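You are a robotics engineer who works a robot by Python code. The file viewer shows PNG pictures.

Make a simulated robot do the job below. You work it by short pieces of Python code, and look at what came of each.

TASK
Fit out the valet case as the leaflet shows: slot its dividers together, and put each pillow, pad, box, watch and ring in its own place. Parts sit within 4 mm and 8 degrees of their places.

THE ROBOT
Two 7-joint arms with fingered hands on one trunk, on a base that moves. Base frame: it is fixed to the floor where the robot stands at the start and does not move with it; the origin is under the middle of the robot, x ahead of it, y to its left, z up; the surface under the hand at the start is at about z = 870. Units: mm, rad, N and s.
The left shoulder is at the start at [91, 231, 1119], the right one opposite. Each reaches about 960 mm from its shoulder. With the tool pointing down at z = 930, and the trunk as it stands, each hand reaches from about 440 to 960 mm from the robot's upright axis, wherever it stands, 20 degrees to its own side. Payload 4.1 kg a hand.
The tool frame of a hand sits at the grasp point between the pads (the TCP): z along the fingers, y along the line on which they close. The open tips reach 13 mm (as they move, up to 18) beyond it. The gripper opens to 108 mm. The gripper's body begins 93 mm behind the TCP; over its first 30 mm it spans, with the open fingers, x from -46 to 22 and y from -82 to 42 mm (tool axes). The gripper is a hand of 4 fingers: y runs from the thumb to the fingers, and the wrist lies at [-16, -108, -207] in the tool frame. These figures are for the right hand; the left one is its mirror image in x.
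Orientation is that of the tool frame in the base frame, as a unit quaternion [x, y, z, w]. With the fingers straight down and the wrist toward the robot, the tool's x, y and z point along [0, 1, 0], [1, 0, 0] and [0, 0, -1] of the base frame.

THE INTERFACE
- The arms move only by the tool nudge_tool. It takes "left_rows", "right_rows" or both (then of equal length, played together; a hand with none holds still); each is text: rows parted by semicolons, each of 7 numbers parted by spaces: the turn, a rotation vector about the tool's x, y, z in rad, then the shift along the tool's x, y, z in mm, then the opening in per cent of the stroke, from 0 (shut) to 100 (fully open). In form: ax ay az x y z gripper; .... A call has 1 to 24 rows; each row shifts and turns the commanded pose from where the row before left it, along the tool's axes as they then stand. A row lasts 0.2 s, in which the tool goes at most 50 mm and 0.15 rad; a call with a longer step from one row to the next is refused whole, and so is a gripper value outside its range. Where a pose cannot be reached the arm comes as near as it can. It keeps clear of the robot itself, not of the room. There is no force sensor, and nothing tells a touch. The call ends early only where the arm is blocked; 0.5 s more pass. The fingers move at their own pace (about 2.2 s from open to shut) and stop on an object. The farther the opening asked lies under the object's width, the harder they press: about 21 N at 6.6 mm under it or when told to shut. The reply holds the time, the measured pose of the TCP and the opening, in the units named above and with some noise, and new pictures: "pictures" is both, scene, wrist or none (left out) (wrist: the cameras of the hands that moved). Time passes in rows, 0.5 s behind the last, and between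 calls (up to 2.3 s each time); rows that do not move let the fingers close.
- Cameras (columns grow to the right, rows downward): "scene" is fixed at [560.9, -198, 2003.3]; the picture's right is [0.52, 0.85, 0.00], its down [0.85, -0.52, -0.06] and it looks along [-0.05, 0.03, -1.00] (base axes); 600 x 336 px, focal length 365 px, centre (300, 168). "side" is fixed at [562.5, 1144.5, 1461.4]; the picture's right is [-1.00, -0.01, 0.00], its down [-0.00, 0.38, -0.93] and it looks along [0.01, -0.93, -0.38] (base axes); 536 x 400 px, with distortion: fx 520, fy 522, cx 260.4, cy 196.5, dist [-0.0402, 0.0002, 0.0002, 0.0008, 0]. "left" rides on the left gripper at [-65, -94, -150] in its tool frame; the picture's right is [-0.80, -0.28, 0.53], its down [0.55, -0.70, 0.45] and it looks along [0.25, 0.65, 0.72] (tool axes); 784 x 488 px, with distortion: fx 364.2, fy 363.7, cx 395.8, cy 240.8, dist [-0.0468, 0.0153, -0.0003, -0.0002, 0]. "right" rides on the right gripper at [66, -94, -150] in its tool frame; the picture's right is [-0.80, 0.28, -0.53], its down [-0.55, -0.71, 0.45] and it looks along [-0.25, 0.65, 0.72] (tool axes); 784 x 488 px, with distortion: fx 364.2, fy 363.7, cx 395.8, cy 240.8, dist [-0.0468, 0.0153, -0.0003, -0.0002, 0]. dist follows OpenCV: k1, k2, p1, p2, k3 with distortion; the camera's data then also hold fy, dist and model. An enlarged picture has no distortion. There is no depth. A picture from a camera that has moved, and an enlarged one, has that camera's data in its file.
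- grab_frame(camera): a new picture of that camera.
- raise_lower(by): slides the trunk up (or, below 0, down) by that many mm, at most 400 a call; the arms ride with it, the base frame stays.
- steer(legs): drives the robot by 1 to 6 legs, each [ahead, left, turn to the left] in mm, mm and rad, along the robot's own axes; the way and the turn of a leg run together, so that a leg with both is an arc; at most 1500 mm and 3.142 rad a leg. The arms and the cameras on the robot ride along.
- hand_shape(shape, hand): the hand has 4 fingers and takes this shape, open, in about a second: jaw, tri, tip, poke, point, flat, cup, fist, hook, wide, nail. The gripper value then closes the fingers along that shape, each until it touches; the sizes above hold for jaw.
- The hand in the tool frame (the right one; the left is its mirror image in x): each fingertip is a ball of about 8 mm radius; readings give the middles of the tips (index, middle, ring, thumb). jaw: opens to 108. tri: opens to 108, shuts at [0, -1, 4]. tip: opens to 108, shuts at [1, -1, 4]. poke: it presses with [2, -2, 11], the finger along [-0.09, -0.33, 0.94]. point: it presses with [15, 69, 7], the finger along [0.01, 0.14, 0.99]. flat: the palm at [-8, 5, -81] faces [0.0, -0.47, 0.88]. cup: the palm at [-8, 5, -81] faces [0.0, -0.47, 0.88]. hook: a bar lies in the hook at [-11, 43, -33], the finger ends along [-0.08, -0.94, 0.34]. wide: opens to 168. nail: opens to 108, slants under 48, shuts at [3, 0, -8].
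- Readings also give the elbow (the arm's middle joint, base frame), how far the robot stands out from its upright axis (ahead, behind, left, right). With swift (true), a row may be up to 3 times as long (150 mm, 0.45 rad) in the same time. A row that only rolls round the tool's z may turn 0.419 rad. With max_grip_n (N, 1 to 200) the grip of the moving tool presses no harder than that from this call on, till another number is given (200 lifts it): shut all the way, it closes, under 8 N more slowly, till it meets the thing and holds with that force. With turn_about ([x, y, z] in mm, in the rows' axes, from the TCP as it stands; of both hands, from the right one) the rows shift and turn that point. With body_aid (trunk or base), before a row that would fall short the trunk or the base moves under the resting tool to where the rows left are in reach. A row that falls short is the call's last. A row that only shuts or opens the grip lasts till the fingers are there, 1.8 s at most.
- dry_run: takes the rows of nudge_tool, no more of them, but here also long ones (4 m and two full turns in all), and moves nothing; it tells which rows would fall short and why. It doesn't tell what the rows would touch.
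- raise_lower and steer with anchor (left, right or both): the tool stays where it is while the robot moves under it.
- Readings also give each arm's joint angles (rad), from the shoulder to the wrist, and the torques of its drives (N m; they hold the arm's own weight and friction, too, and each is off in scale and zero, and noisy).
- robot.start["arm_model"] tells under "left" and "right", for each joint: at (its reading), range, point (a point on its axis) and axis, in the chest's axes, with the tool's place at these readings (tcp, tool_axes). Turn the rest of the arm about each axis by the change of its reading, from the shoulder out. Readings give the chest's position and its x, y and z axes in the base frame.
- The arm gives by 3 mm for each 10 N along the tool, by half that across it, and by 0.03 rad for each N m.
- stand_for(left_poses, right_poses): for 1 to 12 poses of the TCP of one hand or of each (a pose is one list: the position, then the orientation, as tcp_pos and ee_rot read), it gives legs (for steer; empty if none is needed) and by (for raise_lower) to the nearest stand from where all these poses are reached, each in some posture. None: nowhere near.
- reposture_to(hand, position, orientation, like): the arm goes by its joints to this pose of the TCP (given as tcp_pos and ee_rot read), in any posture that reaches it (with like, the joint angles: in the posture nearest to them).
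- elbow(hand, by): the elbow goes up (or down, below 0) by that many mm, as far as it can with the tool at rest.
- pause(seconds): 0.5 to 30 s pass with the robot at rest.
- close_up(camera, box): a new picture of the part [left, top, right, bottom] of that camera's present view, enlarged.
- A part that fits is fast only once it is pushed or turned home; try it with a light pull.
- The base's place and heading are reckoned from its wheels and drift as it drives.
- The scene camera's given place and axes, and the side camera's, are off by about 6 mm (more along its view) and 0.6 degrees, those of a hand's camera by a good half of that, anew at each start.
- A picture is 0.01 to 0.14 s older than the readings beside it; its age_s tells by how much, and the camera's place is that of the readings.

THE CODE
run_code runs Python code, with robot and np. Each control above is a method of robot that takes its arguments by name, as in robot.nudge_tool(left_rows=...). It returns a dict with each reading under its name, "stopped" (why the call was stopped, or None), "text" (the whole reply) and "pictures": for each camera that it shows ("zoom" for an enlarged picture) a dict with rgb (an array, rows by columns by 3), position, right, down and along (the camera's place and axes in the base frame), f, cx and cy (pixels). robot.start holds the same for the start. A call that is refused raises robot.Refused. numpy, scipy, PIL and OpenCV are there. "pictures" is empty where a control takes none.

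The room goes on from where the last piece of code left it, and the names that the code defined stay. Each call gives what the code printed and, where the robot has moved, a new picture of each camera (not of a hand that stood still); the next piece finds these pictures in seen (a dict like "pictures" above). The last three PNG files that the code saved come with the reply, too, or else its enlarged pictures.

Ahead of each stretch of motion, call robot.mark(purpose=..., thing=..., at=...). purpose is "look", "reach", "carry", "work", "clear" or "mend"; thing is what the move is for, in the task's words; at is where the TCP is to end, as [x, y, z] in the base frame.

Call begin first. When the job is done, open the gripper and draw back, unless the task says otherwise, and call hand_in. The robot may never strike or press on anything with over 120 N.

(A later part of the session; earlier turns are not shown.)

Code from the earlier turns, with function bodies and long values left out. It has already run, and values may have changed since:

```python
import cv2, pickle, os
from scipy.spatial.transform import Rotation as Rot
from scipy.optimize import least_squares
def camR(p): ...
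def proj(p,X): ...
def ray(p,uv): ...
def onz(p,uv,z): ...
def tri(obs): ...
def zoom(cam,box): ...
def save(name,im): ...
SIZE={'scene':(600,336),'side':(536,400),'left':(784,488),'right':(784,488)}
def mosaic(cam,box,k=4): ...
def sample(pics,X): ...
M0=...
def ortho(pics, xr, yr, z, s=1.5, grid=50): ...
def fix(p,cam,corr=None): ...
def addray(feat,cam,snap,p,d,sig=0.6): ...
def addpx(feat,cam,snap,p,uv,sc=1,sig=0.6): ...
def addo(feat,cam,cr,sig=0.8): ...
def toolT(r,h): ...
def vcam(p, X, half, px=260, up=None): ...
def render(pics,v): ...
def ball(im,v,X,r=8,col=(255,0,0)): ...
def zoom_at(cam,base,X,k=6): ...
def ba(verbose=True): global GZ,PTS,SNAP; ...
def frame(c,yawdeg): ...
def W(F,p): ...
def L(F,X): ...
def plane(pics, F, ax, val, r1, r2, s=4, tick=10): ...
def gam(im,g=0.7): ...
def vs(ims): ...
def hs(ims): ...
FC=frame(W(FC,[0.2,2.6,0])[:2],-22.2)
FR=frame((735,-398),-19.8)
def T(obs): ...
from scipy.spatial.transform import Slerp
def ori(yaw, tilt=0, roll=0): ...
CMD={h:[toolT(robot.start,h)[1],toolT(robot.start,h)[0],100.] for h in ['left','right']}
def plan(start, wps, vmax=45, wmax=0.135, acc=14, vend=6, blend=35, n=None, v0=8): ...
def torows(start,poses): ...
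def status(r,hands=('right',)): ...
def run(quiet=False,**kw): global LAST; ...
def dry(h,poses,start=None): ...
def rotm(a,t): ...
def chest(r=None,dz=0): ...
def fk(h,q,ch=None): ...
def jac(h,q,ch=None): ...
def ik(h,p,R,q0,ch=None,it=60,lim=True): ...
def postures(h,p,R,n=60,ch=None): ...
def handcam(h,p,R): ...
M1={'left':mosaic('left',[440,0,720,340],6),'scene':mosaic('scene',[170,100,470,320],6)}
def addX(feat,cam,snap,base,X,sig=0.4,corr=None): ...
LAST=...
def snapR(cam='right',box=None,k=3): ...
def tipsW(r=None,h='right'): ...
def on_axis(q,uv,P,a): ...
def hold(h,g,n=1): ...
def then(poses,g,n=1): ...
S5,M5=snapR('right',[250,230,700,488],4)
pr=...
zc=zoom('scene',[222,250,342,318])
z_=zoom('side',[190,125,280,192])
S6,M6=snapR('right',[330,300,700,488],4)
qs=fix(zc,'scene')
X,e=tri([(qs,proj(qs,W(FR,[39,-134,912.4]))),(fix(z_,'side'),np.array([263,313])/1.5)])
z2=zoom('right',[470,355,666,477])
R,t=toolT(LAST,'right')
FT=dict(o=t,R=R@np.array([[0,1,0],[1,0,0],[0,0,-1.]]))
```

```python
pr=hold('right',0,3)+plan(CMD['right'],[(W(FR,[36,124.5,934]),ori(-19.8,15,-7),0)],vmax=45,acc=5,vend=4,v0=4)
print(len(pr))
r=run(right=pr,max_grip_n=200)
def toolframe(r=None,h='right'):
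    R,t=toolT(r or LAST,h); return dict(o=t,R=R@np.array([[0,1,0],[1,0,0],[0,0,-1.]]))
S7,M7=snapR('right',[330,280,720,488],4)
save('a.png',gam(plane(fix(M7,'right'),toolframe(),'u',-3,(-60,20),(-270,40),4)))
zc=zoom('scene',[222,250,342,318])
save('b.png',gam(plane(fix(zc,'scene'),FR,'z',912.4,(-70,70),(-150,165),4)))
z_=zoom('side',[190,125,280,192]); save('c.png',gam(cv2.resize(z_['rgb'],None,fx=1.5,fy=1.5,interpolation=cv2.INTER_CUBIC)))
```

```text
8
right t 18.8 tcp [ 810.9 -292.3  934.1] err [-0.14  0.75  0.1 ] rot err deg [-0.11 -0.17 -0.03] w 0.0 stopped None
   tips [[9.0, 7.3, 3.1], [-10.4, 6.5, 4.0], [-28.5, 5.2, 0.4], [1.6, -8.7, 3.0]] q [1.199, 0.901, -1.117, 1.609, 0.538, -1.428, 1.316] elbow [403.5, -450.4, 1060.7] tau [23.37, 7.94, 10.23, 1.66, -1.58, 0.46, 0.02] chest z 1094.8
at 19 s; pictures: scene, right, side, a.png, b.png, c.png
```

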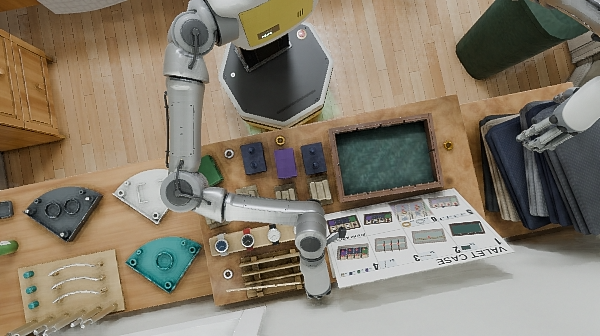

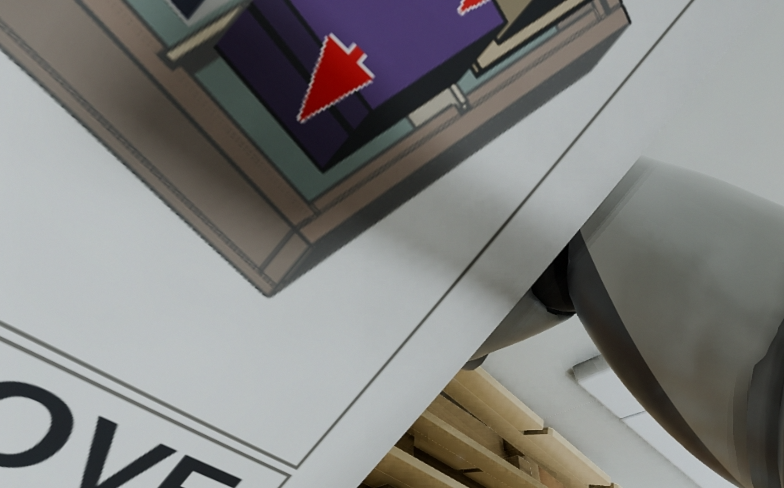

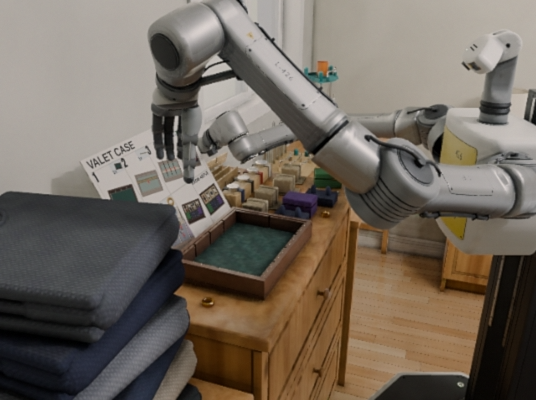

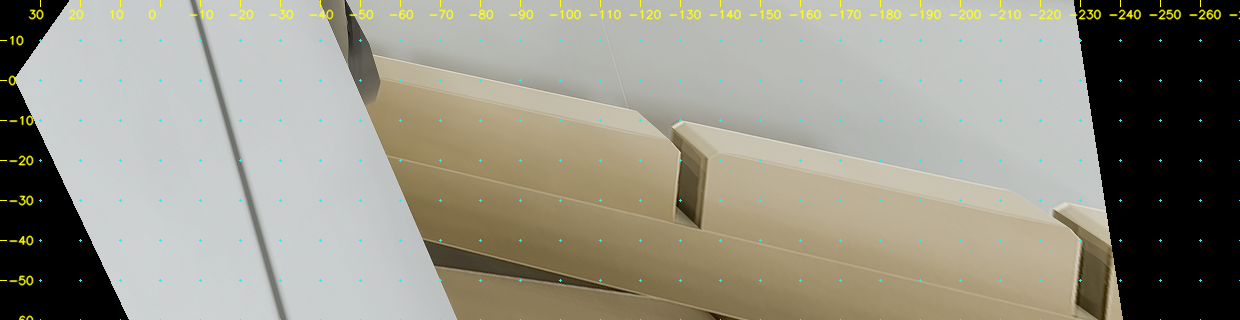

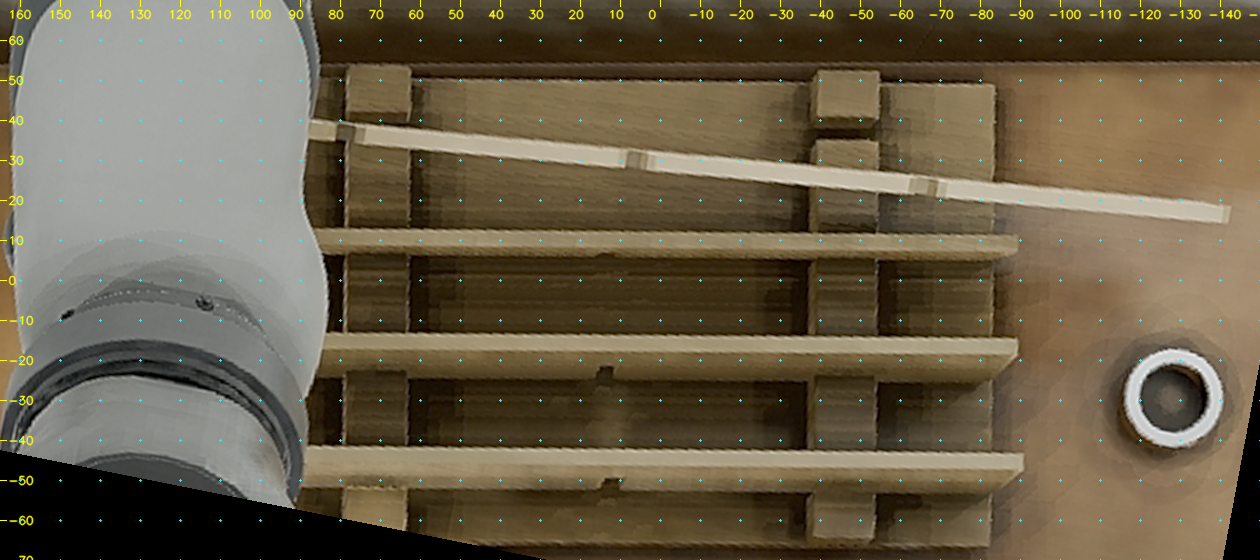

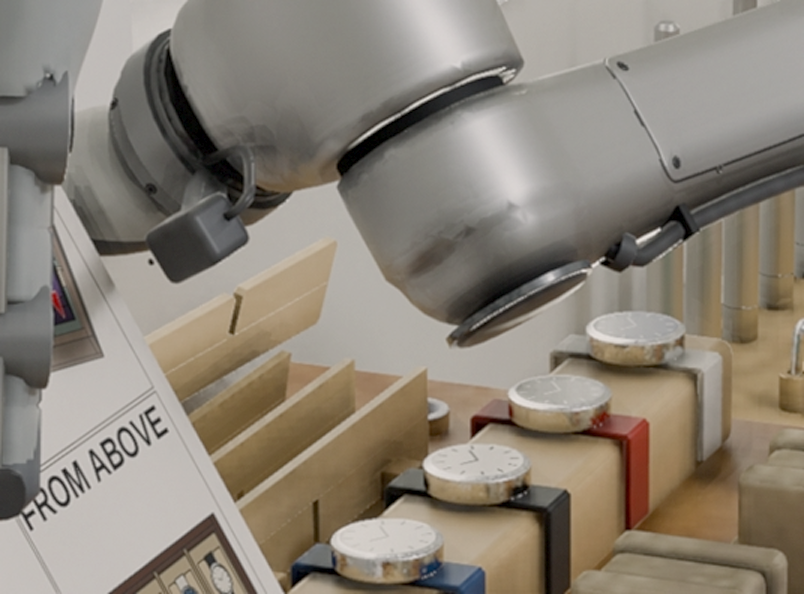

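```python
def outline(long):
    if long:
        h=144.5; pts=[(-h+2,0),(h-2,0),(h,2),(h,34),(h-2,36)]
        for c in (70.85,0,-70.85): pts+=[(c+4.6,36),(c+2.6,34),(c+2.6,18),(c-2.6,18),(c-2.6,34),(c-4.6,36)]
        pts+=[(-h+2,36),(-h,34),(-h,2)]
    else:
        h=100; pts=[(-h+2,0),(-4.6,0),(-2.6,2),(-2.6,18),(2.6,18),(2.6,2),(4.6,0),(h-2,0),(h,2),(h,36),(-h,36),(-h,2)]
    return np.array(pts,float)
def plate_edges(long):
    o=outline(long); E=[]; n=len(o)
    for i in range(n):
        p,q=o[i],o[(i+1)%n]; d=(q-p)/np.linalg.norm(q-p); nn=np.array([0,d[1],-d[0]])
        for b in(-2,2): E.append((np.array([b,p[0],p[1]]),np.array([b,q[0],q[1]]),[np.array([np.sign(b),0,0]),nn]))
        pp=o[i-1]; d0=(p-pp)/np.linalg.norm(p-pp)
        E.append((np.array([-2,p[0],p[1]]),np.array([2,p[0],p[1]]),[np.array([0,d0[1],-d0[0]]),nn]))
    return E
EL,ES=plate_edges(True),plate_edges(False)
def draw(im,v,E,Rm,t,col=(255,0,0)):
    for a,b,ns in E:
        A,B=Rm@a+t,Rm@b+t
        if ns and not any((Rm@n)@(v['position']-A)>0 for n in ns): continue
        if (A-v['position'])@v['along']<5 or (B-v['position'])@v['along']<5: continue
        u=np.clip(proj(v,np.array([A,B]))-0.5,-1e4,1e4); cv2.line(im,tuple(np.round(u[0]*16).astype(int)),tuple(np.round(u[1]*16).astype(int)),col,1,cv2.LINE_AA,4)
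    return im
def fitpose(obs,R0,t0):
    # obs: (model point, camera, uv)
    def res(x):
        Rm=Rot.from_rotvec(x[3:]/100).as_matrix()@R0; out=[]
        for m,p,uv in obs:
            e=Rm@np.array(m,float)+t0+x[:3]-p['position']; d=ray(p,uv); out+=list(e-d*(e@d))
        return np.r_[out,x*0.01]
    s=least_squares(res,np.zeros(6)); print('rms',np.sqrt(2*s.cost/len(obs)))
    return Rot.from_rotvec(s.x[3:]/100).as_matrix()@R0,t0+s.x[:3]
def edgefit(views,E,R0,t0,rad=(2.5,1.2,0.7),step=2.0,thr=10,pri=(3,3,3,3,3,3),verbose=True):
    # views: list of (list of corrected pics, mask function or None)
    Rm,t=R0.copy(),t0.copy()
    for rr in rad:
        C=[]
        for vi,(pics,mask) in enumerate(views):
            pos=pics[0]['position']; P=[];D=[]
            for a,b,ns in E:
                l=np.linalg.norm(b-a)
                if l<5: continue
                if ns and not any((Rm@n)@(pos-(Rm@a+t))>0.03*np.linalg.norm(pos-t) for n in ns): continue
                for s in np.arange(1.5,l-1.5,step): P.append(a+(b-a)*s/l); D.append((b-a)/l)
            P=np.array(P);D=np.array(D)
            if mask is not None: k=mask(P); P,D=P[k],D[k]
            if not len(P): continue
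            X=P@Rm.T+t; Dw=D@Rm.T; N=np.cross(X-pos,Dw); N/=np.linalg.norm(N,axis=1)[:,None]
            o=np.arange(-rr-0.3,rr+0.31,0.1)
            prof=sum(sample(pics,X[:,None]+Dw[:,None]*k+N[:,None]*o[None,:,None]) for k in(-.8,-.4,0,.4,.8))/5
            ok=prof.sum(2).min(1)>0
            g=np.linalg.norm(prof[:,4:]-prof[:,:-4],axis=2); oo=o[2:-2]; g2=g*np.exp(-0.5*(oo/rr/1.2)**2)
            j=g2.argmax(1)
            for i in np.where(ok&(g.max(1)>thr)&(j>0)&(j<len(oo)-1))[0]:
                y=g[i,j[i]-1:j[i]+2]; den=y[0]-2*y[1]+y[2]; dd=np.clip(0.5*(y[0]-y[2])/den,-1,1) if den<0 else 0
                C.append((P[i],N[i],N[i]@X[i]+oo[j[i]]+0.1*dd,vi))
        P=np.array([c[0] for c in C]);N=np.array([c[1] for c in C]);d=np.array([c[2] for c in C]);V=np.array([c[3] for c in C])
        def e(x): return np.sum((P@(Rot.from_rotvec(x[3:]/100).as_matrix()@R0).T+t0+x[:3])*N,1)-d
        x0=np.r_[t-t0,100*Rot.from_matrix(Rm@R0.T).as_rotvec()]
        s=least_squares(lambda x:np.r_[e(x),x/np.array(pri)*0.3],x0,loss='cauchy',f_scale=rr/3)
        Rm,t=Rot.from_rotvec(s.x[3:]/100).as_matrix()@R0,t0+s.x[:3]
    if verbose: print('edgefit',[(int((V==i).sum()),round(float(np.median(np.abs(e(s.x)[V==i]))),2)) for i in sorted(set(V))],'moved',s.x)
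    return Rm,t
def over(pics,X,half,px,items,up=None,g=0.7):
    if isinstance(pics,dict): pics=[pics]
    v=vcam(pics[0],X,half,px,up); im=np.ascontiguousarray(gam(render(pics,v),g))
    for E,Rm,t,col in items: draw(im,v,E,Rm,t,col)
    return im
def ypr(F,Rm): return Rot.from_matrix(F['R'].T@Rm).as_euler('ZXY',degrees=True)
qs=fix(zc,'scene'); qd=fix(z_,'side'); FT=toolframe(); qr=fix(S7,'right')
obs=[((0,-144,35),qs,proj(qs,W(FR,[16.5,-142,912.4]))),((0,-70.85,35),qs,proj(qs,W(FR,[23.5,-66.5,912.4]))),((0,0,35),qs,proj(qs,W(FR,[30,5.8,912.4]))),((0,70.85,35),qs,proj(qs,W(FR,[36.7,77.5,912.4]))),
((-2,-144,35.5),qd,np.array([336,240])/1.5),((-2,-144,0.5),qd,np.array([318,320])/1.5),((-2,-70.85,18),qd,np.array([234,334])/1.5),
((-2,2.6,18),qr,proj(qr,W(FT,[-3,-128.6,-35]))),((-2,-68.25,18),qr,proj(qr,W(FT,[-3,-228.5,-56])))]
Rd,td=fitpose(obs,FR['R'],W(FR,[35,7,910])); print(L(FR,td),ypr(FR,Rd))
R,t=toolT(LAST,'right'); GR,Gt=R.T@Rd,R.T@(td-t); print('TCP in divider',Rd.T@(t-td)); print('tips in divider',(tipsW()-td)@Rd)
save('a.png',vs([over(qs,td,(160,30),1280,[(EL,Rd,td,(255,0,0))],up=FR['R'][:,0]),hs([over(qd,td,(70,50),630,[(EL,Rd,td,(255,0,0))]),over(fix(M7,'right'),td,(70,50),630,[(EL,Rd,td,(255,0,0))])])]))
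```

```text
rms 0.809586606247543
[ 32.35   8.41 910.34] [ -5.22  -0.17 -16.3 ]
TCP in divider [ -0.31 116.5   25.21]
tips in divider [[  6.14 125.76  21.14]
 [  7.04 106.36  22.1 ]
 [  7.38  88.65  27.42]
 [ -9.15 117.04  22.23]]
at 19 s; pictures: a.png
```

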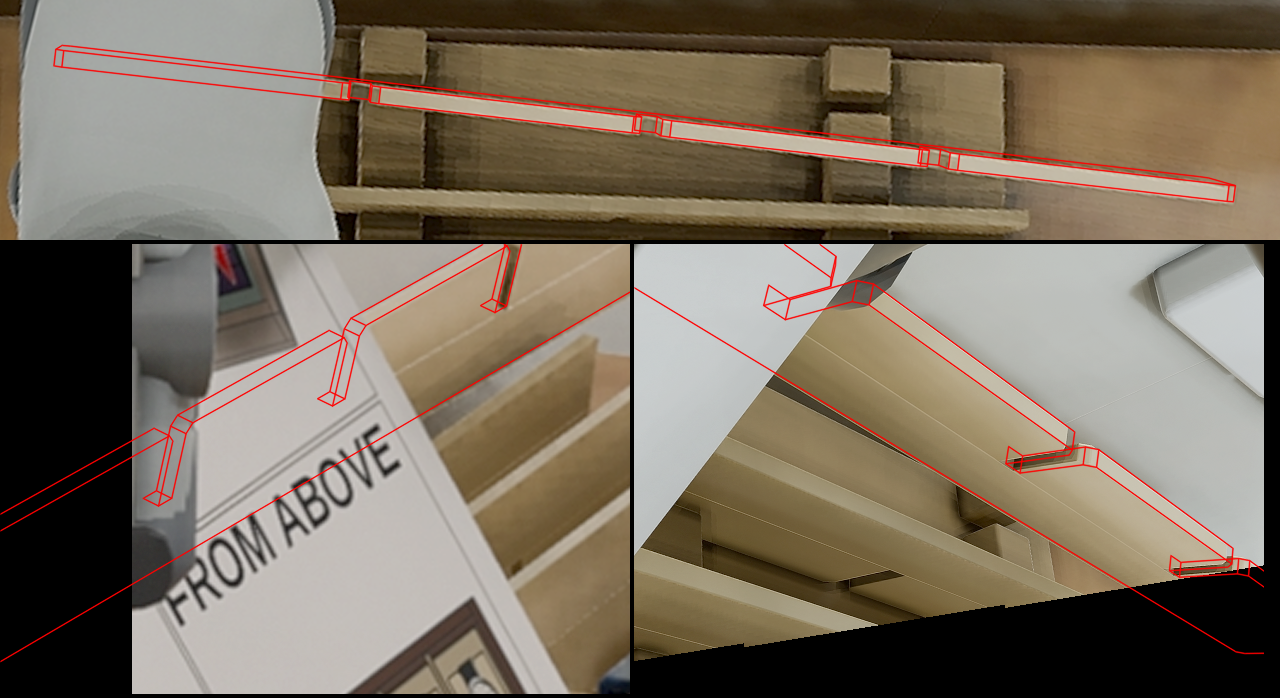

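```python
def tcp_for(Ro,to,GR,Gt):
    R=Ro@GR.T; return to-R@Gt,R
pH,RH=tcp_for(FC['R'],W(FC,[0,0,932]),GR,Gt)
Rm_=Slerp([0,1],Rot.from_matrix([CMD['right'][1],RH]))(0.15).as_matrix()
pr=plan(CMD['right'],[(W(FR,[25,114,980]),Rm_,0,20),(W(FR,[-185,108,1000]),RH,0,35),(pH+[0,0,35],RH,0,40),(pH,RH,0,14)],acc=7,vend=3,v0=5,blend=[30,60,30])
print(len(pr),dry('right',pr))
lowest=[min(((p+R@(Gt+GR@np.array([0,a,0.])))[2] for a in(-144,144))) for p,R,g in pr]; print(np.round(lowest))
r=run(right=pr)
```

```text
Traceback (most recent call last):
  File "code34", line 7, in <module>
    print(len(pr),dry('right',pr))
                  ~~~^^^^^^^^^^^^
  File "code15", line 63, in dry
    return robot.dry_run(**{h+'_rows':torows(CMD[h] if start is None else start,poses)})['text']
           ~~~~~~~~~~~~~^^^^^^^^^^^^^^^^^^^^^^^^^^^^^^^^^^^^^^^^^^^^^^^^^^^^^^^^^^^^^^^^
Refused: the rows must be a list of 1 to 24 entries
at 19 s; pictures: none, as the robot has not moved
```

```python
def fit24(start,wps,**kw):
    k=1.0
    for i in range(12):
        w2=[(w[0],w[1],w[2],min(46,(w[3] if len(w)>3 else 46)*k)) for w in wps]; kw2=dict(kw); kw2['acc']=kw.get('acc',14)*k
        pr=plan(start,w2,**kw2)
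        if len(pr)<=24: return pr
        k*=1.08
    return pr
def dry(h,poses,start=None):
    if len(poses)>24: poses=[poses[int(round(i))] for i in np.linspace(0,len(poses)-1,24)]
    return robot.dry_run(**{h+'_rows':torows(CMD[h] if start is None else start,poses)})['text'].split('\n')[0]
pr=fit24(CMD['right'],[(W(FR,[25,114,980]),Rm_,0,20),(W(FR,[-185,108,1000]),RH,0,35),(pH+[0,0,35],RH,0,40),(pH,RH,0,14)],acc=7,vend=3,v0=5,blend=[30,60,30])
d=dry('right',pr); print(len(pr),d)
lowest=[min(((p+R@(Gt+GR@np.array([0,a,0.])))[2] for a in(-144,144))) for p,R,g in pr]; print(np.round(lowest))
assert 'every row' in d
r=run(right=pr)
```

```text
23 every row is in reach
[918. 933. 949. 957. 960. 964. 967. 971. 973. 974. 973. 973. 972. 971. 970. 969. 969. 968. 967. 963. 952. 939. 932.]
right t 24.6 tcp [652.9 174.1 957.5] err [-2.17 -2.34  0.29] rot err deg [ 0.18 -0.07 -0.01] w 0.0 stopped None
   tips [[8.1, 7.2, 4.0], [-8.9, 6.0, 4.3], [-27.1, 4.7, -0.2], [1.6, -8.7, 3.0]] q [1.796, 0.157, -1.424, 1.368, 1.192, -1.681, 1.826] elbow [456.6, -122.1, 1173.6] tau [21.71, 8.11, 8.71, -0.42, -1.44, -0.1, 0.02] chest z 1092.0
at 25 s; pictures: scene, right, side
```

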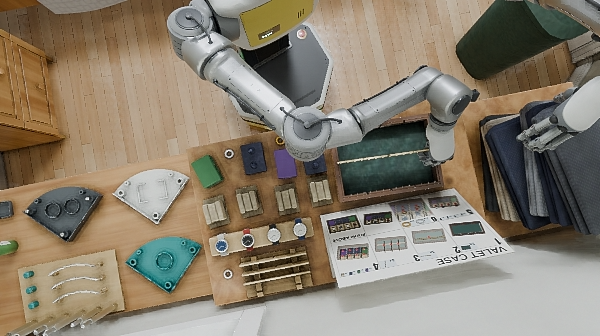

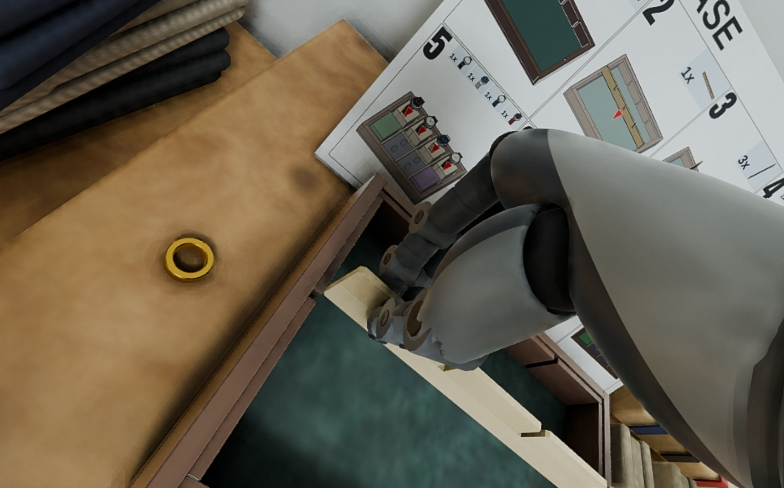

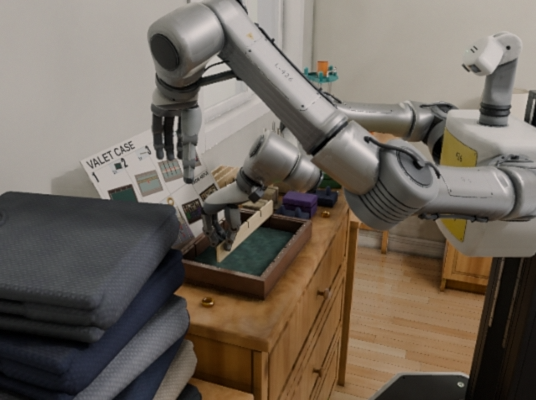

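```python
def case_edges():
    E=[]; up=np.array([0,0,1.]); A=lambda *a:np.array(a,float)
    for s in(-1,1):
        E.append((A(s*110.5,-155.7,920),A(s*110.5,155.7,920),[up])); E.append((A(-110.5,s*155.7,920),A(110.5,s*155.7,920),[up]))
        vsg=[-139.7,-73.5,-68.2,-2.65,2.65,68.2,73.5,139.7]
        for i in range(0,8,2):
            E.append((A(s*95,vsg[i],918.5),A(s*95,vsg[i+1],918.5),[up])); E.append((A(s*95,vsg[i],885.5),A(s*95,vsg[i+1],885.5),[A(-s,0,0)]))
        for v_ in vsg[1:-1]:
            E.append((A(s*95,v_,886),A(s*95,v_,918),[A(-s,0,0)])); E.append((A(s*95,v_,918.5),A(s*101,v_,918.5),[up]))
        for a,b in[(-95,-2.65),(2.65,95)]:
            E.append((A(a,s*139.7,918.5),A(b,s*139.7,918.5),[up])); E.append((A(a,s*139.7,885.5),A(b,s*139.7,885.5),[A(0,-s,0)]))
        for u_ in(-2.65,2.65):
            E.append((A(u_,s*139.7,886),A(u_,s*139.7,918),[A(0,-s,0)])); E.append((A(u_,s*139.7,918.5),A(u_,s*145.7,918.5),[up]))
    return [(a-[0,0,918.5],b-[0,0,918.5],n) for a,b,n in E]
EC=case_edges()
def caseRt(): return FC['R'],W(FC,[0,0,918.5])
Rc,tc=edgefit([(fix(M1['scene'],'scene'),None),(fix(M1['left'],'left'),None),(fix(M0['side'],'side'),None),(fix(M0['left'],'left'),None)],EC,*caseRt(),rad=(1.5,0.8))
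print(L(FC,tc),ypr(FC,Rc))
FC=frame(tc[:2],FC['yaw']+ypr(FC,Rc)[0]); print(FC['o'],FC['yaw'])
def moved(pics,Rm,t,R0,t0):
    Q=R0@Rm.T; out=[]
    for p in pics:
        q=dict(p); q['position']=Q@(p['position']-t)+t0
        for k in['right','down','along']: q[k]=Q@p[k]
        out.append(q)
    return out
def boxof(cam,base,X,m=6):
    uv=proj(fix(base,cam),X); Wd,H=SIZE[cam]
    return [max(0,uv[:,0].min()-m),max(0,uv[:,1].min()-m),min(Wd,uv[:,0].max()+m),min(H,uv[:,1].max()+m)]
def caseviews(cams=('scene','left','side','right'),reg=True):
    out={}; X=W(FC,[[a,b,z] for a in(-112,112) for b in(-157,157) for z in(885,975)])
    for c in cams:
        b=robot.grab_frame(camera=c)['pictures'][c]
        pics=fix(mosaic(c,boxof(c,b,X) if c!='right' else [60,60,700,488],{'scene':6,'left':5,'side':6,'right':3}[c]),c)
        if reg:
            print(c,end=' '); Rm,t=edgefit([(pics,None)],EC,*caseRt(),rad=(2.0,1.0,0.6),pri=(1,1,1,0.25,0.25,0.25),thr=14)
            pics=moved(pics,Rm,t,*caseRt())
        out[c]=pics
    return out
V=caseviews()
R,t=toolT(LAST,'right'); Rd,td=R@GR,t+R@Gt
mk=lambda P:P[:,1]<55
Rd,td=edgefit([(V['scene'],mk),(V['left'],mk),(V['side'],mk),(V['right'],lambda P:(P[:,1]<55)|(P[:,1]>130))],EL,Rd,td,rad=(4,2,1,0.6))
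print(L(FC,td),ypr(FC,Rd),[L(FC,td+Rd@[0,a,0]) for a in(144.5,-144.5)])
it=[(EC,*caseRt(),(0,255,0)),(EL,Rd,td,(255,0,0))]
save('a.png',vs([over(V['scene'],td,(165,30),1400,it,up=FC['R'][:,0]),hs([over(V[c],td+Rd@[0,a,0],(34,40),346,it,up=[0,0,1]) for c in['left','side'] for a in(140,-140)]),hs([over(V['right'],td+Rd@[0,a,0],(45,32),696,it) for a in(140,-60)])]))
```

```text
edgefit [(1458, 0.13), (1305, 0.22), (1147, 0.3), (771, 0.18)] moved [-0.13  0.56  0.26 -0.02 -0.13 -0.22]
[ -0.33   0.47 918.76] [-0.13  0.02 -0.07]
[611.21  69.03   0.  ] -22.32617607768089
scene edgefit [(996, 0.11)] moved [ 0.11 -0.16  0.43  0.4   0.6  -0.02]
left edgefit [(687, 0.17)] moved [1.6  0.01 1.11 0.04 0.03 0.34]
side edgefit [(927, 0.21)] moved [ 0.19  0.2   0.43 -0.18 -0.05 -0.3 ]
right edgefit [(481, 0.05)] moved [ 1.59  0.73  0.66 -0.02  0.08  0.16]
edgefit [(227, 0.08), (22, 0.32), (202, 0.13), (209, 0.11)] moved [-1.74  2.42 -3.54  1.6   2.01 -1.51]
[ -3.33  -1.79 928.36] [-0.76  0.6   1.41] [array([ -1.41, 142.69, 929.87]), array([  -5.25, -146.27,  926.85])]
at 25 s; pictures: a.png
```

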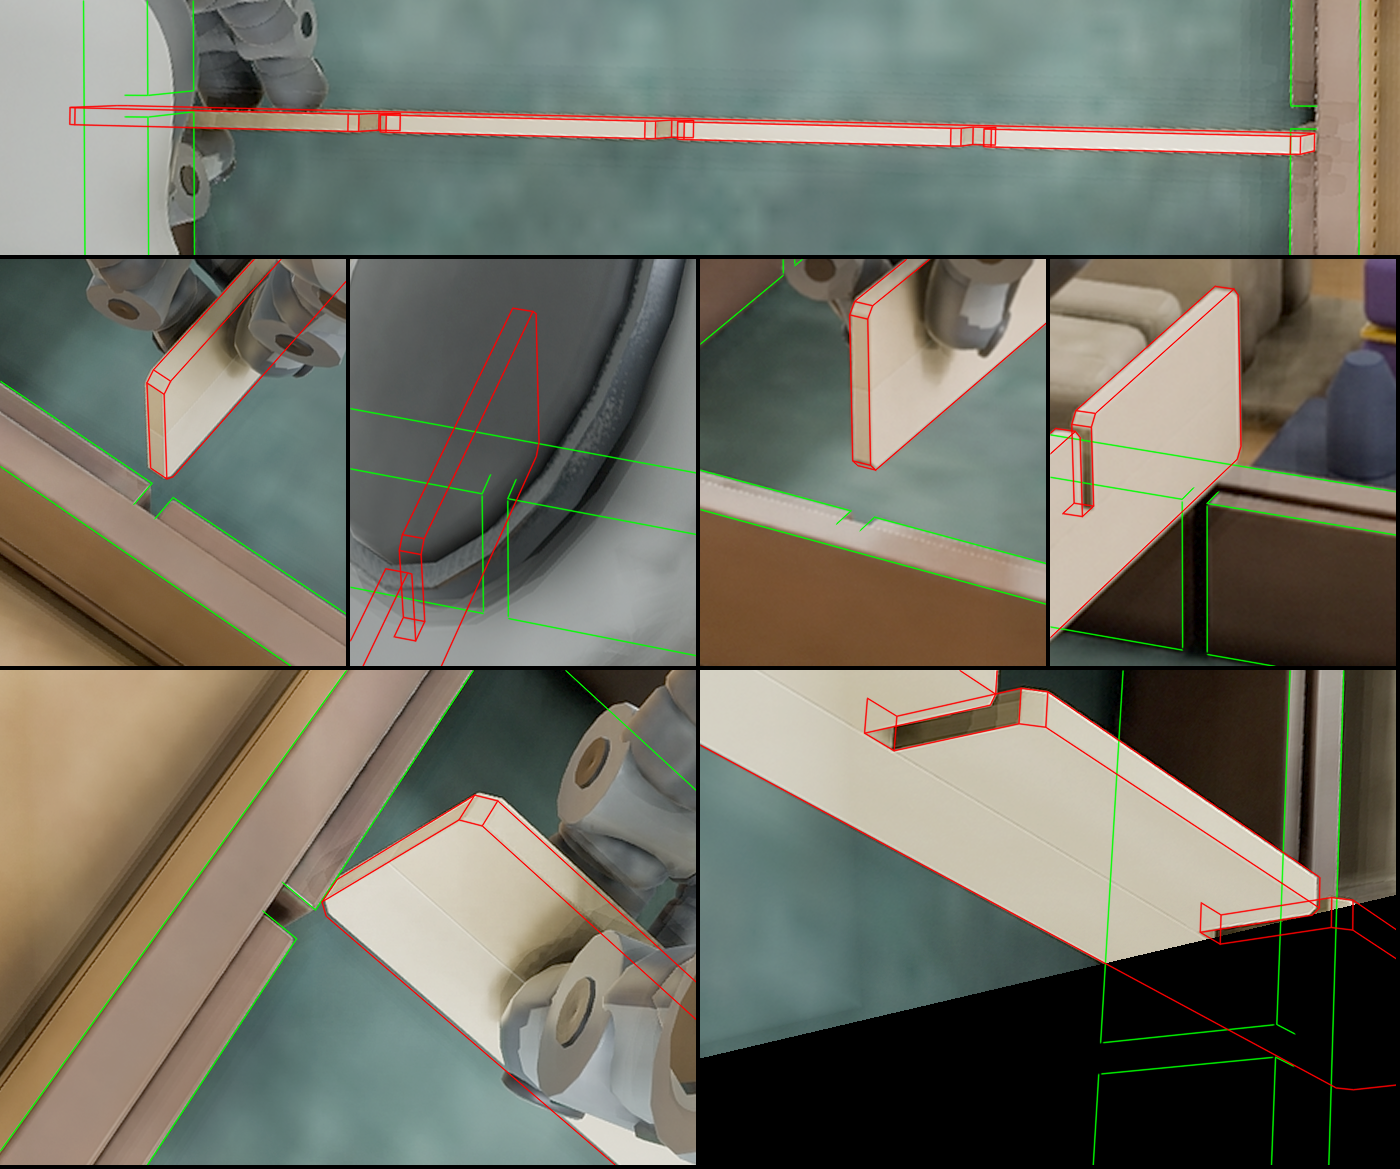

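```python
def corr_cmd(Rcur,tcur,Rdes,tdes,h='right'):
    Q=Rdes@Rcur.T; return Q@(CMD[h][0]-tcur)+tdes, Q@CMD[h][1]
def measure_plate(E,Rd,td,long=True,rad=(2,1,0.6),cams=('scene','side','right'),show=True,ga=117):
    global V
    V=caseviews(cams)
    if long: mk=lambda P:(P[:,1]<55); mr=lambda P:(P[:,1]<55)|(P[:,1]>130)
    else: mk=mr=lambda P:(P[:,1]>ga+22)|(P[:,1]<ga-55)|(P[:,2]<10)
    Rd,td=edgefit([(V[c],mr if c=='right' else mk) for c in cams],E,Rd,td,rad=rad)
    h=144.5 if long else 100
    print('plate',L(FC,td),ypr(FC,Rd),'ends',[L(FC,td+Rd@[0,a,0]) for a in(h,-h)])
    if show:
        it=[(EC,*caseRt(),(0,255,0)),(E,Rd,td,(255,0,0))]
        save('a.png',vs([hs([over(V[c],td+Rd@[0,a,8],(30,30),346,it,up=[0,0,1] if c!='scene' else FC['R'][:,0]) for c in cams]) for a in(h-4,-h+4)]))
    return Rd,td
Rdes,tdes=FC['R'],W(FC,[0,0,922.7])
p,Rr_=corr_cmd(Rd,td,Rdes,tdes)
r=run(right=plan(CMD['right'],[(p,Rr_,0)],vmax=45,acc=3,vend=2,v0=2,n=3))
Rd,td=measure_plate(EL,Rdes,tdes)
```

```text
right t 25.7 tcp [657.8 177.2 950.4] err [ 0.92 -0.79  0.05] rot err deg [-0.19 -0.07 -0.2 ] w 0.0 stopped None
   tips [[8.1, 7.2, 4.0], [-8.9, 6.0, 4.3], [-27.1, 4.7, -0.2], [1.6, -8.7, 3.0]] q [1.794, 0.14, -1.445, 1.353, 1.169, -1.674, 1.815] elbow [454.7, -118.0, 1178.3] tau [22.06, 8.85, 8.8, -0.62, -1.52, -0.01, 0.08] chest z 1092.0
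scene edgefit [(1012, 0.12)] moved [ 0.14 -0.16  0.36  0.4   0.65 -0.01]
side edgefit [(929, 0.22)] moved [ 0.19  0.07  0.32 -0.14 -0.03 -0.28]
right edgefit [(470, 0.05)] moved [ 0.87  1.24  0.26  0.08  0.11 -0.07]
edgefit [(339, 0.08), (265, 0.17), (245, 0.1)] moved [ 1.67  0.54  0.45 -0.11 -0.73 -0.22]
plate [  1.34   1.13 923.15] [-0.13  0.1  -0.41] ends [array([  1.66, 145.63, 923.41]), array([   1.02, -143.37,  922.89])]
at 26 s; pictures: scene, right, side, a.png
```

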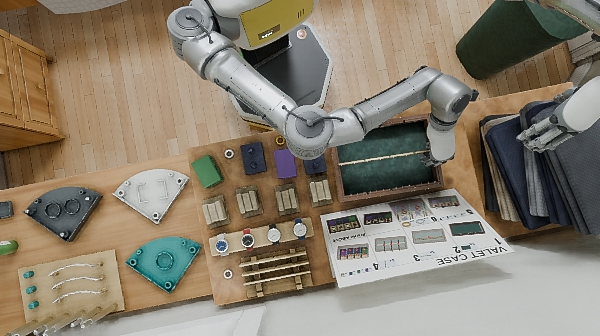

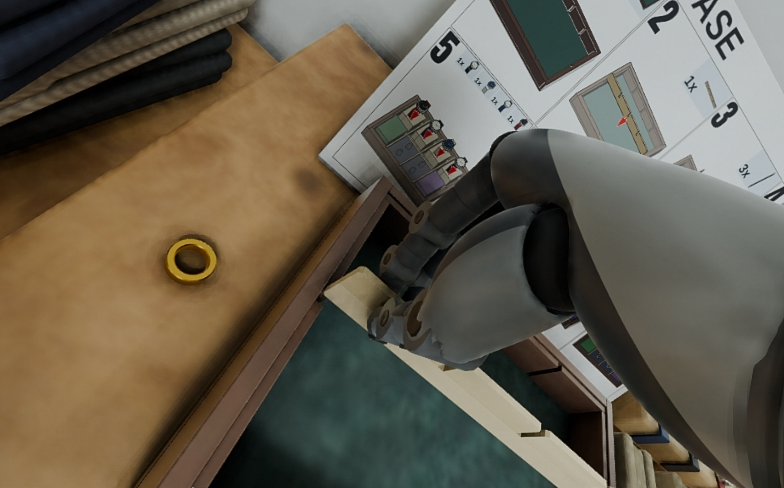

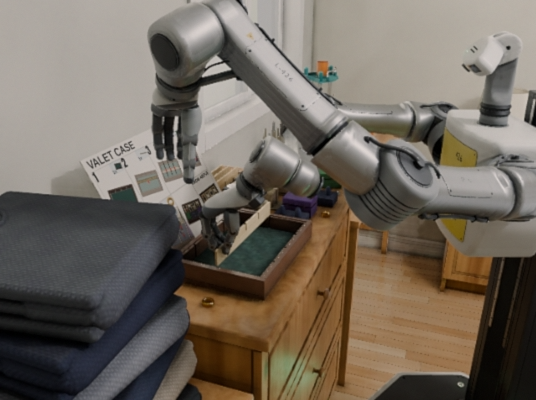

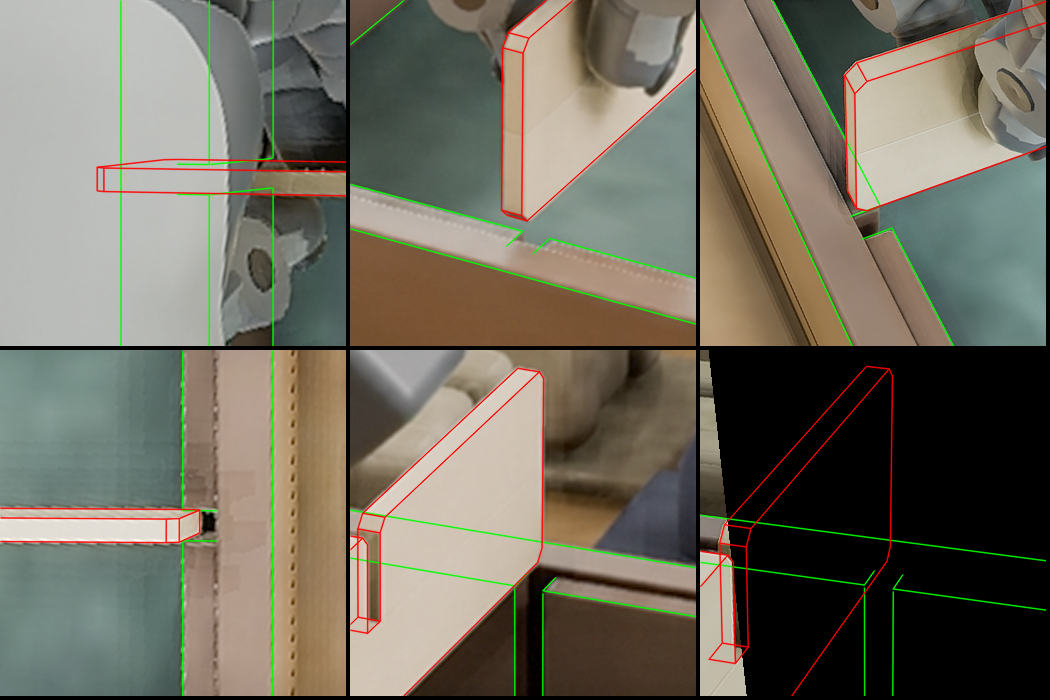

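```python
Rdes,tdes=FC['R'],W(FC,[0,0,920.3])
p,Rr_=corr_cmd(Rd,td,Rdes,tdes)
r=run(right=plan(CMD['right'],[(p,Rr_,0)],vmax=45,acc=3,vend=2,v0=2,n=3))
Rd,td=measure_plate(EL,Rdes,tdes)
```

```text
right t 26.8 tcp [655.2 176.3 946.6] err [ 0.03 -1.22 -0.7 ] rot err deg [ 0.06 -0.09  0.22] w 0.0 stopped None
   tips [[8.1, 7.2, 4.0], [-8.9, 6.0, 4.3], [-26.6, 4.2, 1.1], [1.6, -8.7, 3.0]] q [1.787, 0.143, -1.442, 1.361, 1.169, -1.669, 1.813] elbow [457.2, -120.4, 1171.6] tau [20.95, 9.1, 8.94, -0.6, -1.53, -0.16, 0.06] chest z 1092.0
scene edgefit [(994, 0.11)] moved [ 0.11 -0.18  0.53  0.35  0.61 -0.03]
side edgefit [(904, 0.2)] moved [ 0.22 -0.15  0.24 -0.18 -0.04 -0.27]
right edgefit [(455, 0.05)] moved [ 0.99  1.95  1.59 -0.11  0.13 -0.04]
edgefit [(229, 0.09), (298, 0.13), (254, 0.16)] moved [ 1.13  0.43 -0.78  1.    0.52  1.19]
plate [  0.89   0.83 919.52] [0.68 0.42 0.49] ends [array([ -0.82, 145.32, 920.57]), array([   2.6 , -143.66,  918.46])]
at 27 s; pictures: scene, right, side, a.png
```

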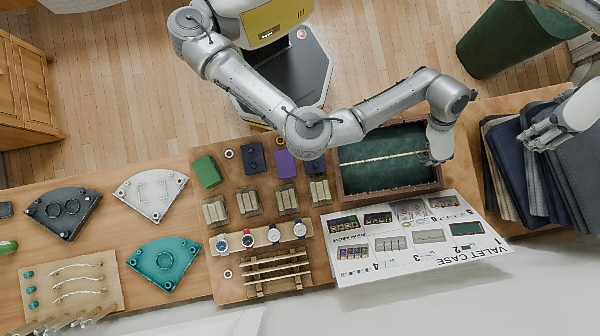

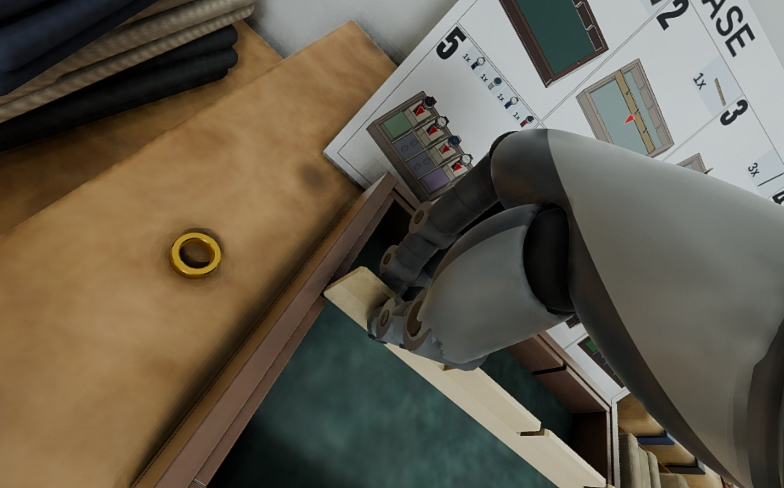

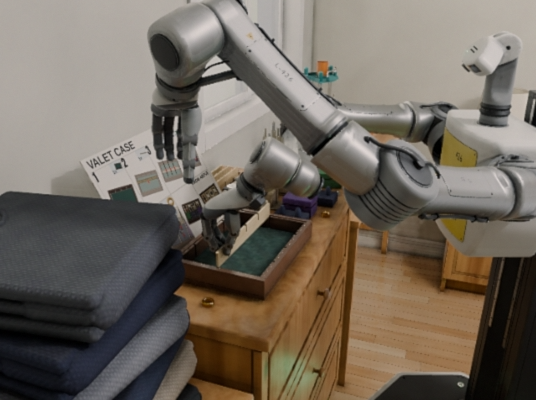

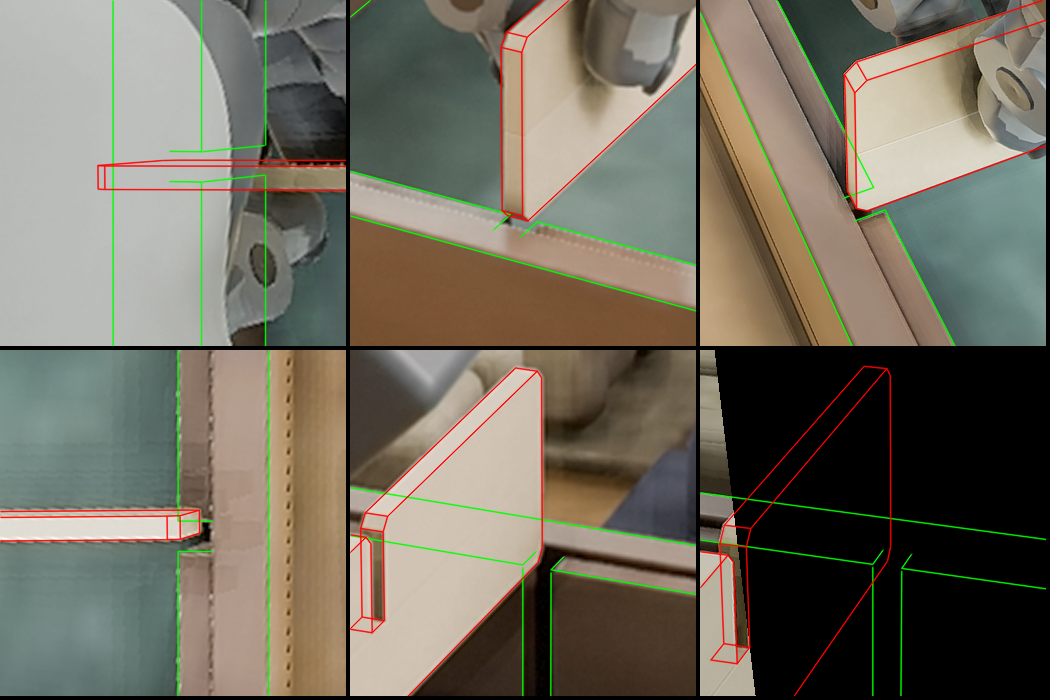

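```python
def plate_pose(eL,eR,lean=0,F=None):
    # ends' bottom centres in the case frame -> pose
    F=F or FC; a,b=W(F,eL),W(F,eR); y=(a-b)/np.linalg.norm(a-b); x=np.cross(y,[0,0,1.]); x/=np.linalg.norm(x)
    return np.array([x,y,np.cross(x,y)]).T@Rot.from_euler('y',lean,degrees=True).as_matrix(),(a+b)/2
Rdes,tdes=plate_pose([0,144.5,920.3],[-0.8,-144.5,914.5])
p,Rr_=corr_cmd(Rd,td,Rdes,tdes)
r=run(right=plan(CMD['right'],[(p,Rr_,0)],vmax=45,acc=3,vend=2,v0=2,n=6))
Rd,td=measure_plate(EL,Rdes,tdes,rad=(3,1.5,0.6))
```

```text
right t 28.5 tcp [654.6 176.4 946.4] err [-0.28  0.05 -0.27] rot err deg [-0.02  0.19  0.02] w 0.0 stopped None
   tips [[8.1, 7.2, 4.0], [-8.9, 6.0, 4.3], [-27.1, 5.5, -0.2], [1.6, -8.7, 3.0]] q [1.785, 0.145, -1.442, 1.37, 1.166, -1.677, 1.838] elbow [455.4, -117.9, 1174.7] tau [21.3, 8.65, 8.45, -0.76, -1.53, -0.08, 0.04] chest z 1092.0
scene edgefit [(998, 0.12)] moved [ 0.13 -0.17  0.43  0.38  0.59 -0.02]
side edgefit [(903, 0.21)] moved [ 0.21 -0.07  0.29 -0.16 -0.06 -0.28]
right edgefit [(454, 0.05)] moved [ 0.87  1.14  1.35 -0.04  0.22  0.1 ]
edgefit [(347, 0.09), (268, 0.19), (252, 0.08)] moved [-0.72 -0.25  1.24 -1.45 -0.16  0.02]
plate [ -0.97  -0.51 918.64] [-0.14  0.42 -0.4 ] ends [array([ -0.61, 143.99, 919.69]), array([  -1.32, -145.  ,  917.6 ])]
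at 29 s; pictures: scene, side, a.png
```

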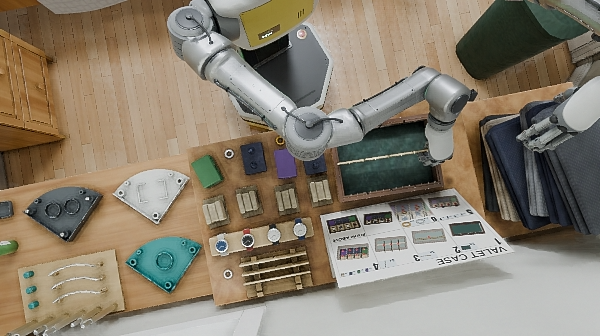

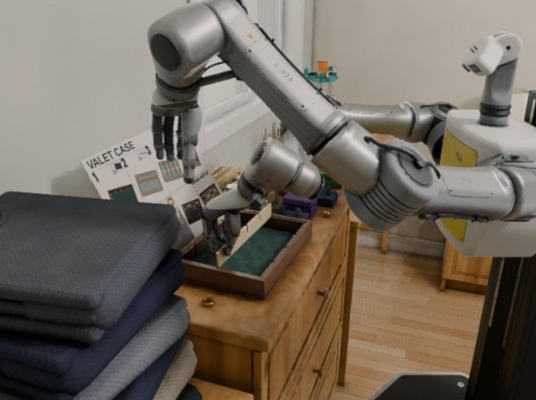

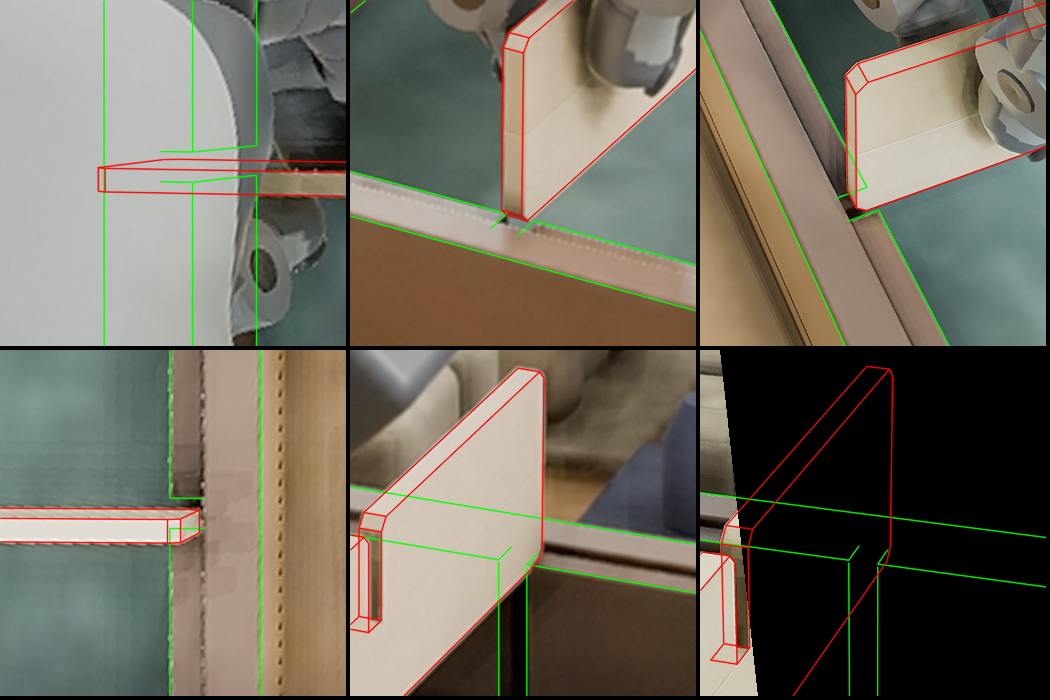

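```python
Rdes,tdes=plate_pose([0.3,144.5,916.5],[0.3,-144.5,914.5])
p,Rr_=corr_cmd(Rd,td,Rdes,tdes)
p1=p+[0,0,2.2]
r=run(right=[[(CMD['right'][0]+p1)/2,Slerp([0,1],Rot.from_matrix([CMD['right'][1],Rr_]))(0.5).as_matrix(),0],[p1,Rr_,0],[p1-[0,0,0.7],Rr_,0],[p1-[0,0,1.4],Rr_,0],[p,Rr_,0]])
Rd,td=measure_plate(EL,Rdes,tdes,rad=(3,1.5,0.6))
```

```text
right t 30.0 tcp [655.2 176.2 944.4] err [-0.96 -0.19  0.92] rot err deg [-0.15 -0.18 -0.12] w 0.0 stopped None
   tips [[9.7, 6.8, 4.3], [-8.9, 6.0, 4.3], [-27.1, 5.5, -0.2], [1.6, -8.7, 3.0]] q [1.78, 0.141, -1.445, 1.365, 1.161, -1.674, 1.838] elbow [455.4, -120.8, 1168.4] tau [21.88, 7.73, 8.5, -0.43, -1.46, -0.16, 0.07] chest z 1092.0
scene edgefit [(986, 0.12)] moved [ 0.13 -0.21  0.67  0.35  0.72 -0.02]
side edgefit [(871, 0.2)] moved [ 0.23 -0.3   0.13 -0.15 -0.04 -0.25]
right edgefit [(450, 0.04)] moved [0.38 1.59 0.8  0.14 0.41 0.03]
edgefit [(340, 0.09), (300, 0.13), (257, 0.1)] moved [ 0.08  0.64 -1.38  1.15 -0.36  0.18]
plate [  0.13   0.63 914.12] [0.1  1.09 0.06] ends [array([ -0.13, 145.1 , 916.86]), array([   0.39, -143.85,  911.38])]
at 30 s; pictures: scene, side, a.png
```

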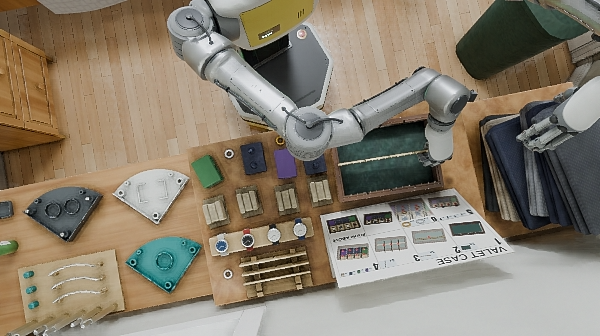

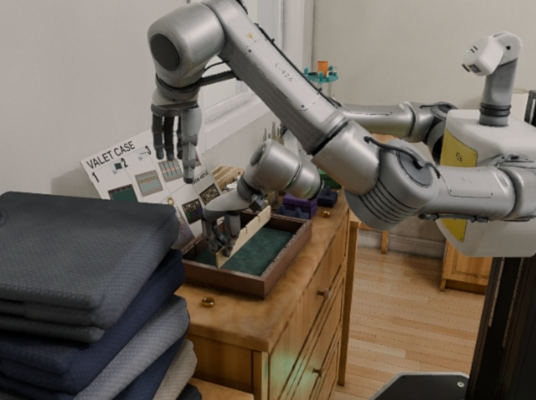

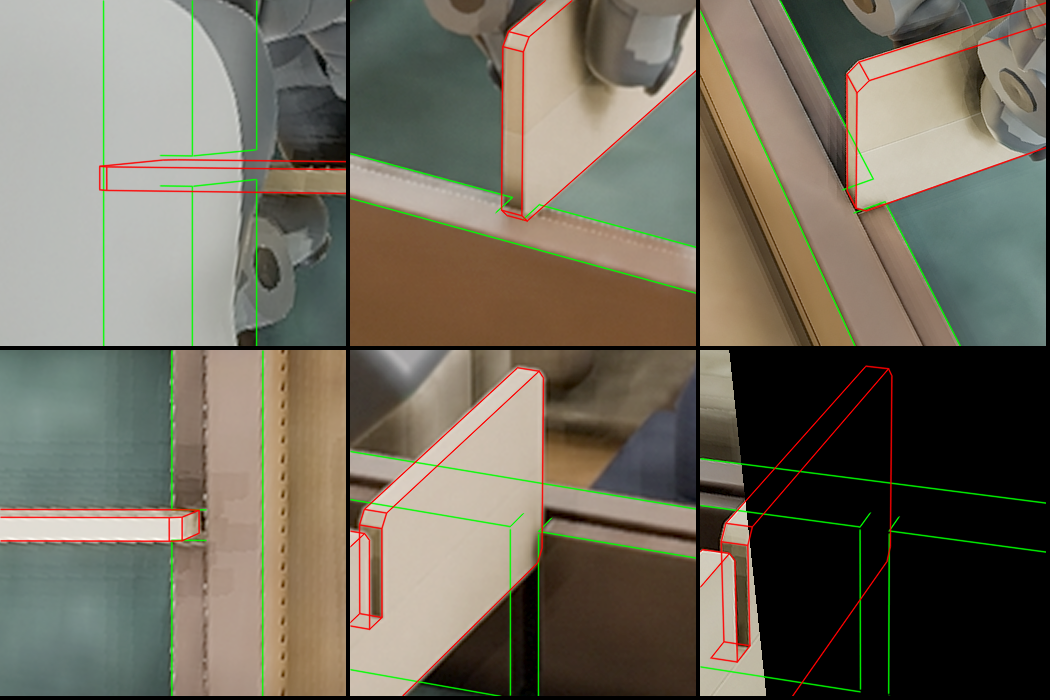

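```python
Rdes,tdes=plate_pose([0,144.5,885.0],[0,-144.5,884.5])
p,Rr_=corr_cmd(Rd,td,Rdes,tdes)
r=run(right=plan(CMD['right'],[(p,Rr_,0,6)],vmax=45,acc=2,vend=2,v0=3))
Rd,td=measure_plate(EL,Rdes,tdes,rad=(3,1.5,0.6))
```

```text
right t 32.1 tcp [655.7 175.6 913.4] err [-0.46 -0.64  1.29] rot err deg [-0.25  0.3  -0.23] w 0.0 stopped None
   tips [[9.7, 6.8, 4.3], [-8.9, 6.0, 4.3], [-27.1, 5.5, -0.2], [1.6, -8.7, 3.0]] q [1.742, 0.117, -1.487, 1.351, 1.141, -1.651, 1.852] elbow [455.5, -115.2, 1152.1] tau [22.54, 7.81, 9.33, 0.07, -1.5, -0.24, -0.01] chest z 1095.0
scene edgefit [(944, 0.12)] moved [ 0.14 -0.21  0.67  0.35  0.73 -0.03]
side edgefit [(771, 0.21)] moved [ 0.25 -0.65 -0.03 -0.21 -0.01 -0.28]
right edgefit [(456, 0.1)] moved [ 1.03  1.43  1.22  0.5   0.51 -0.35]
edgefit [(326, 0.09), (289, 0.1), (239, 0.06)] moved [-0.2  -1.16 -0.37 -0.2  -0.05  0.21]
plate [  0.26  -1.15 884.38] [ 0.12  0.01 -0.07] ends [array([ -0.05, 143.35, 884.4 ]), array([   0.57, -145.65,  884.37])]
at 32 s; pictures: scene, right, side, a.png
```

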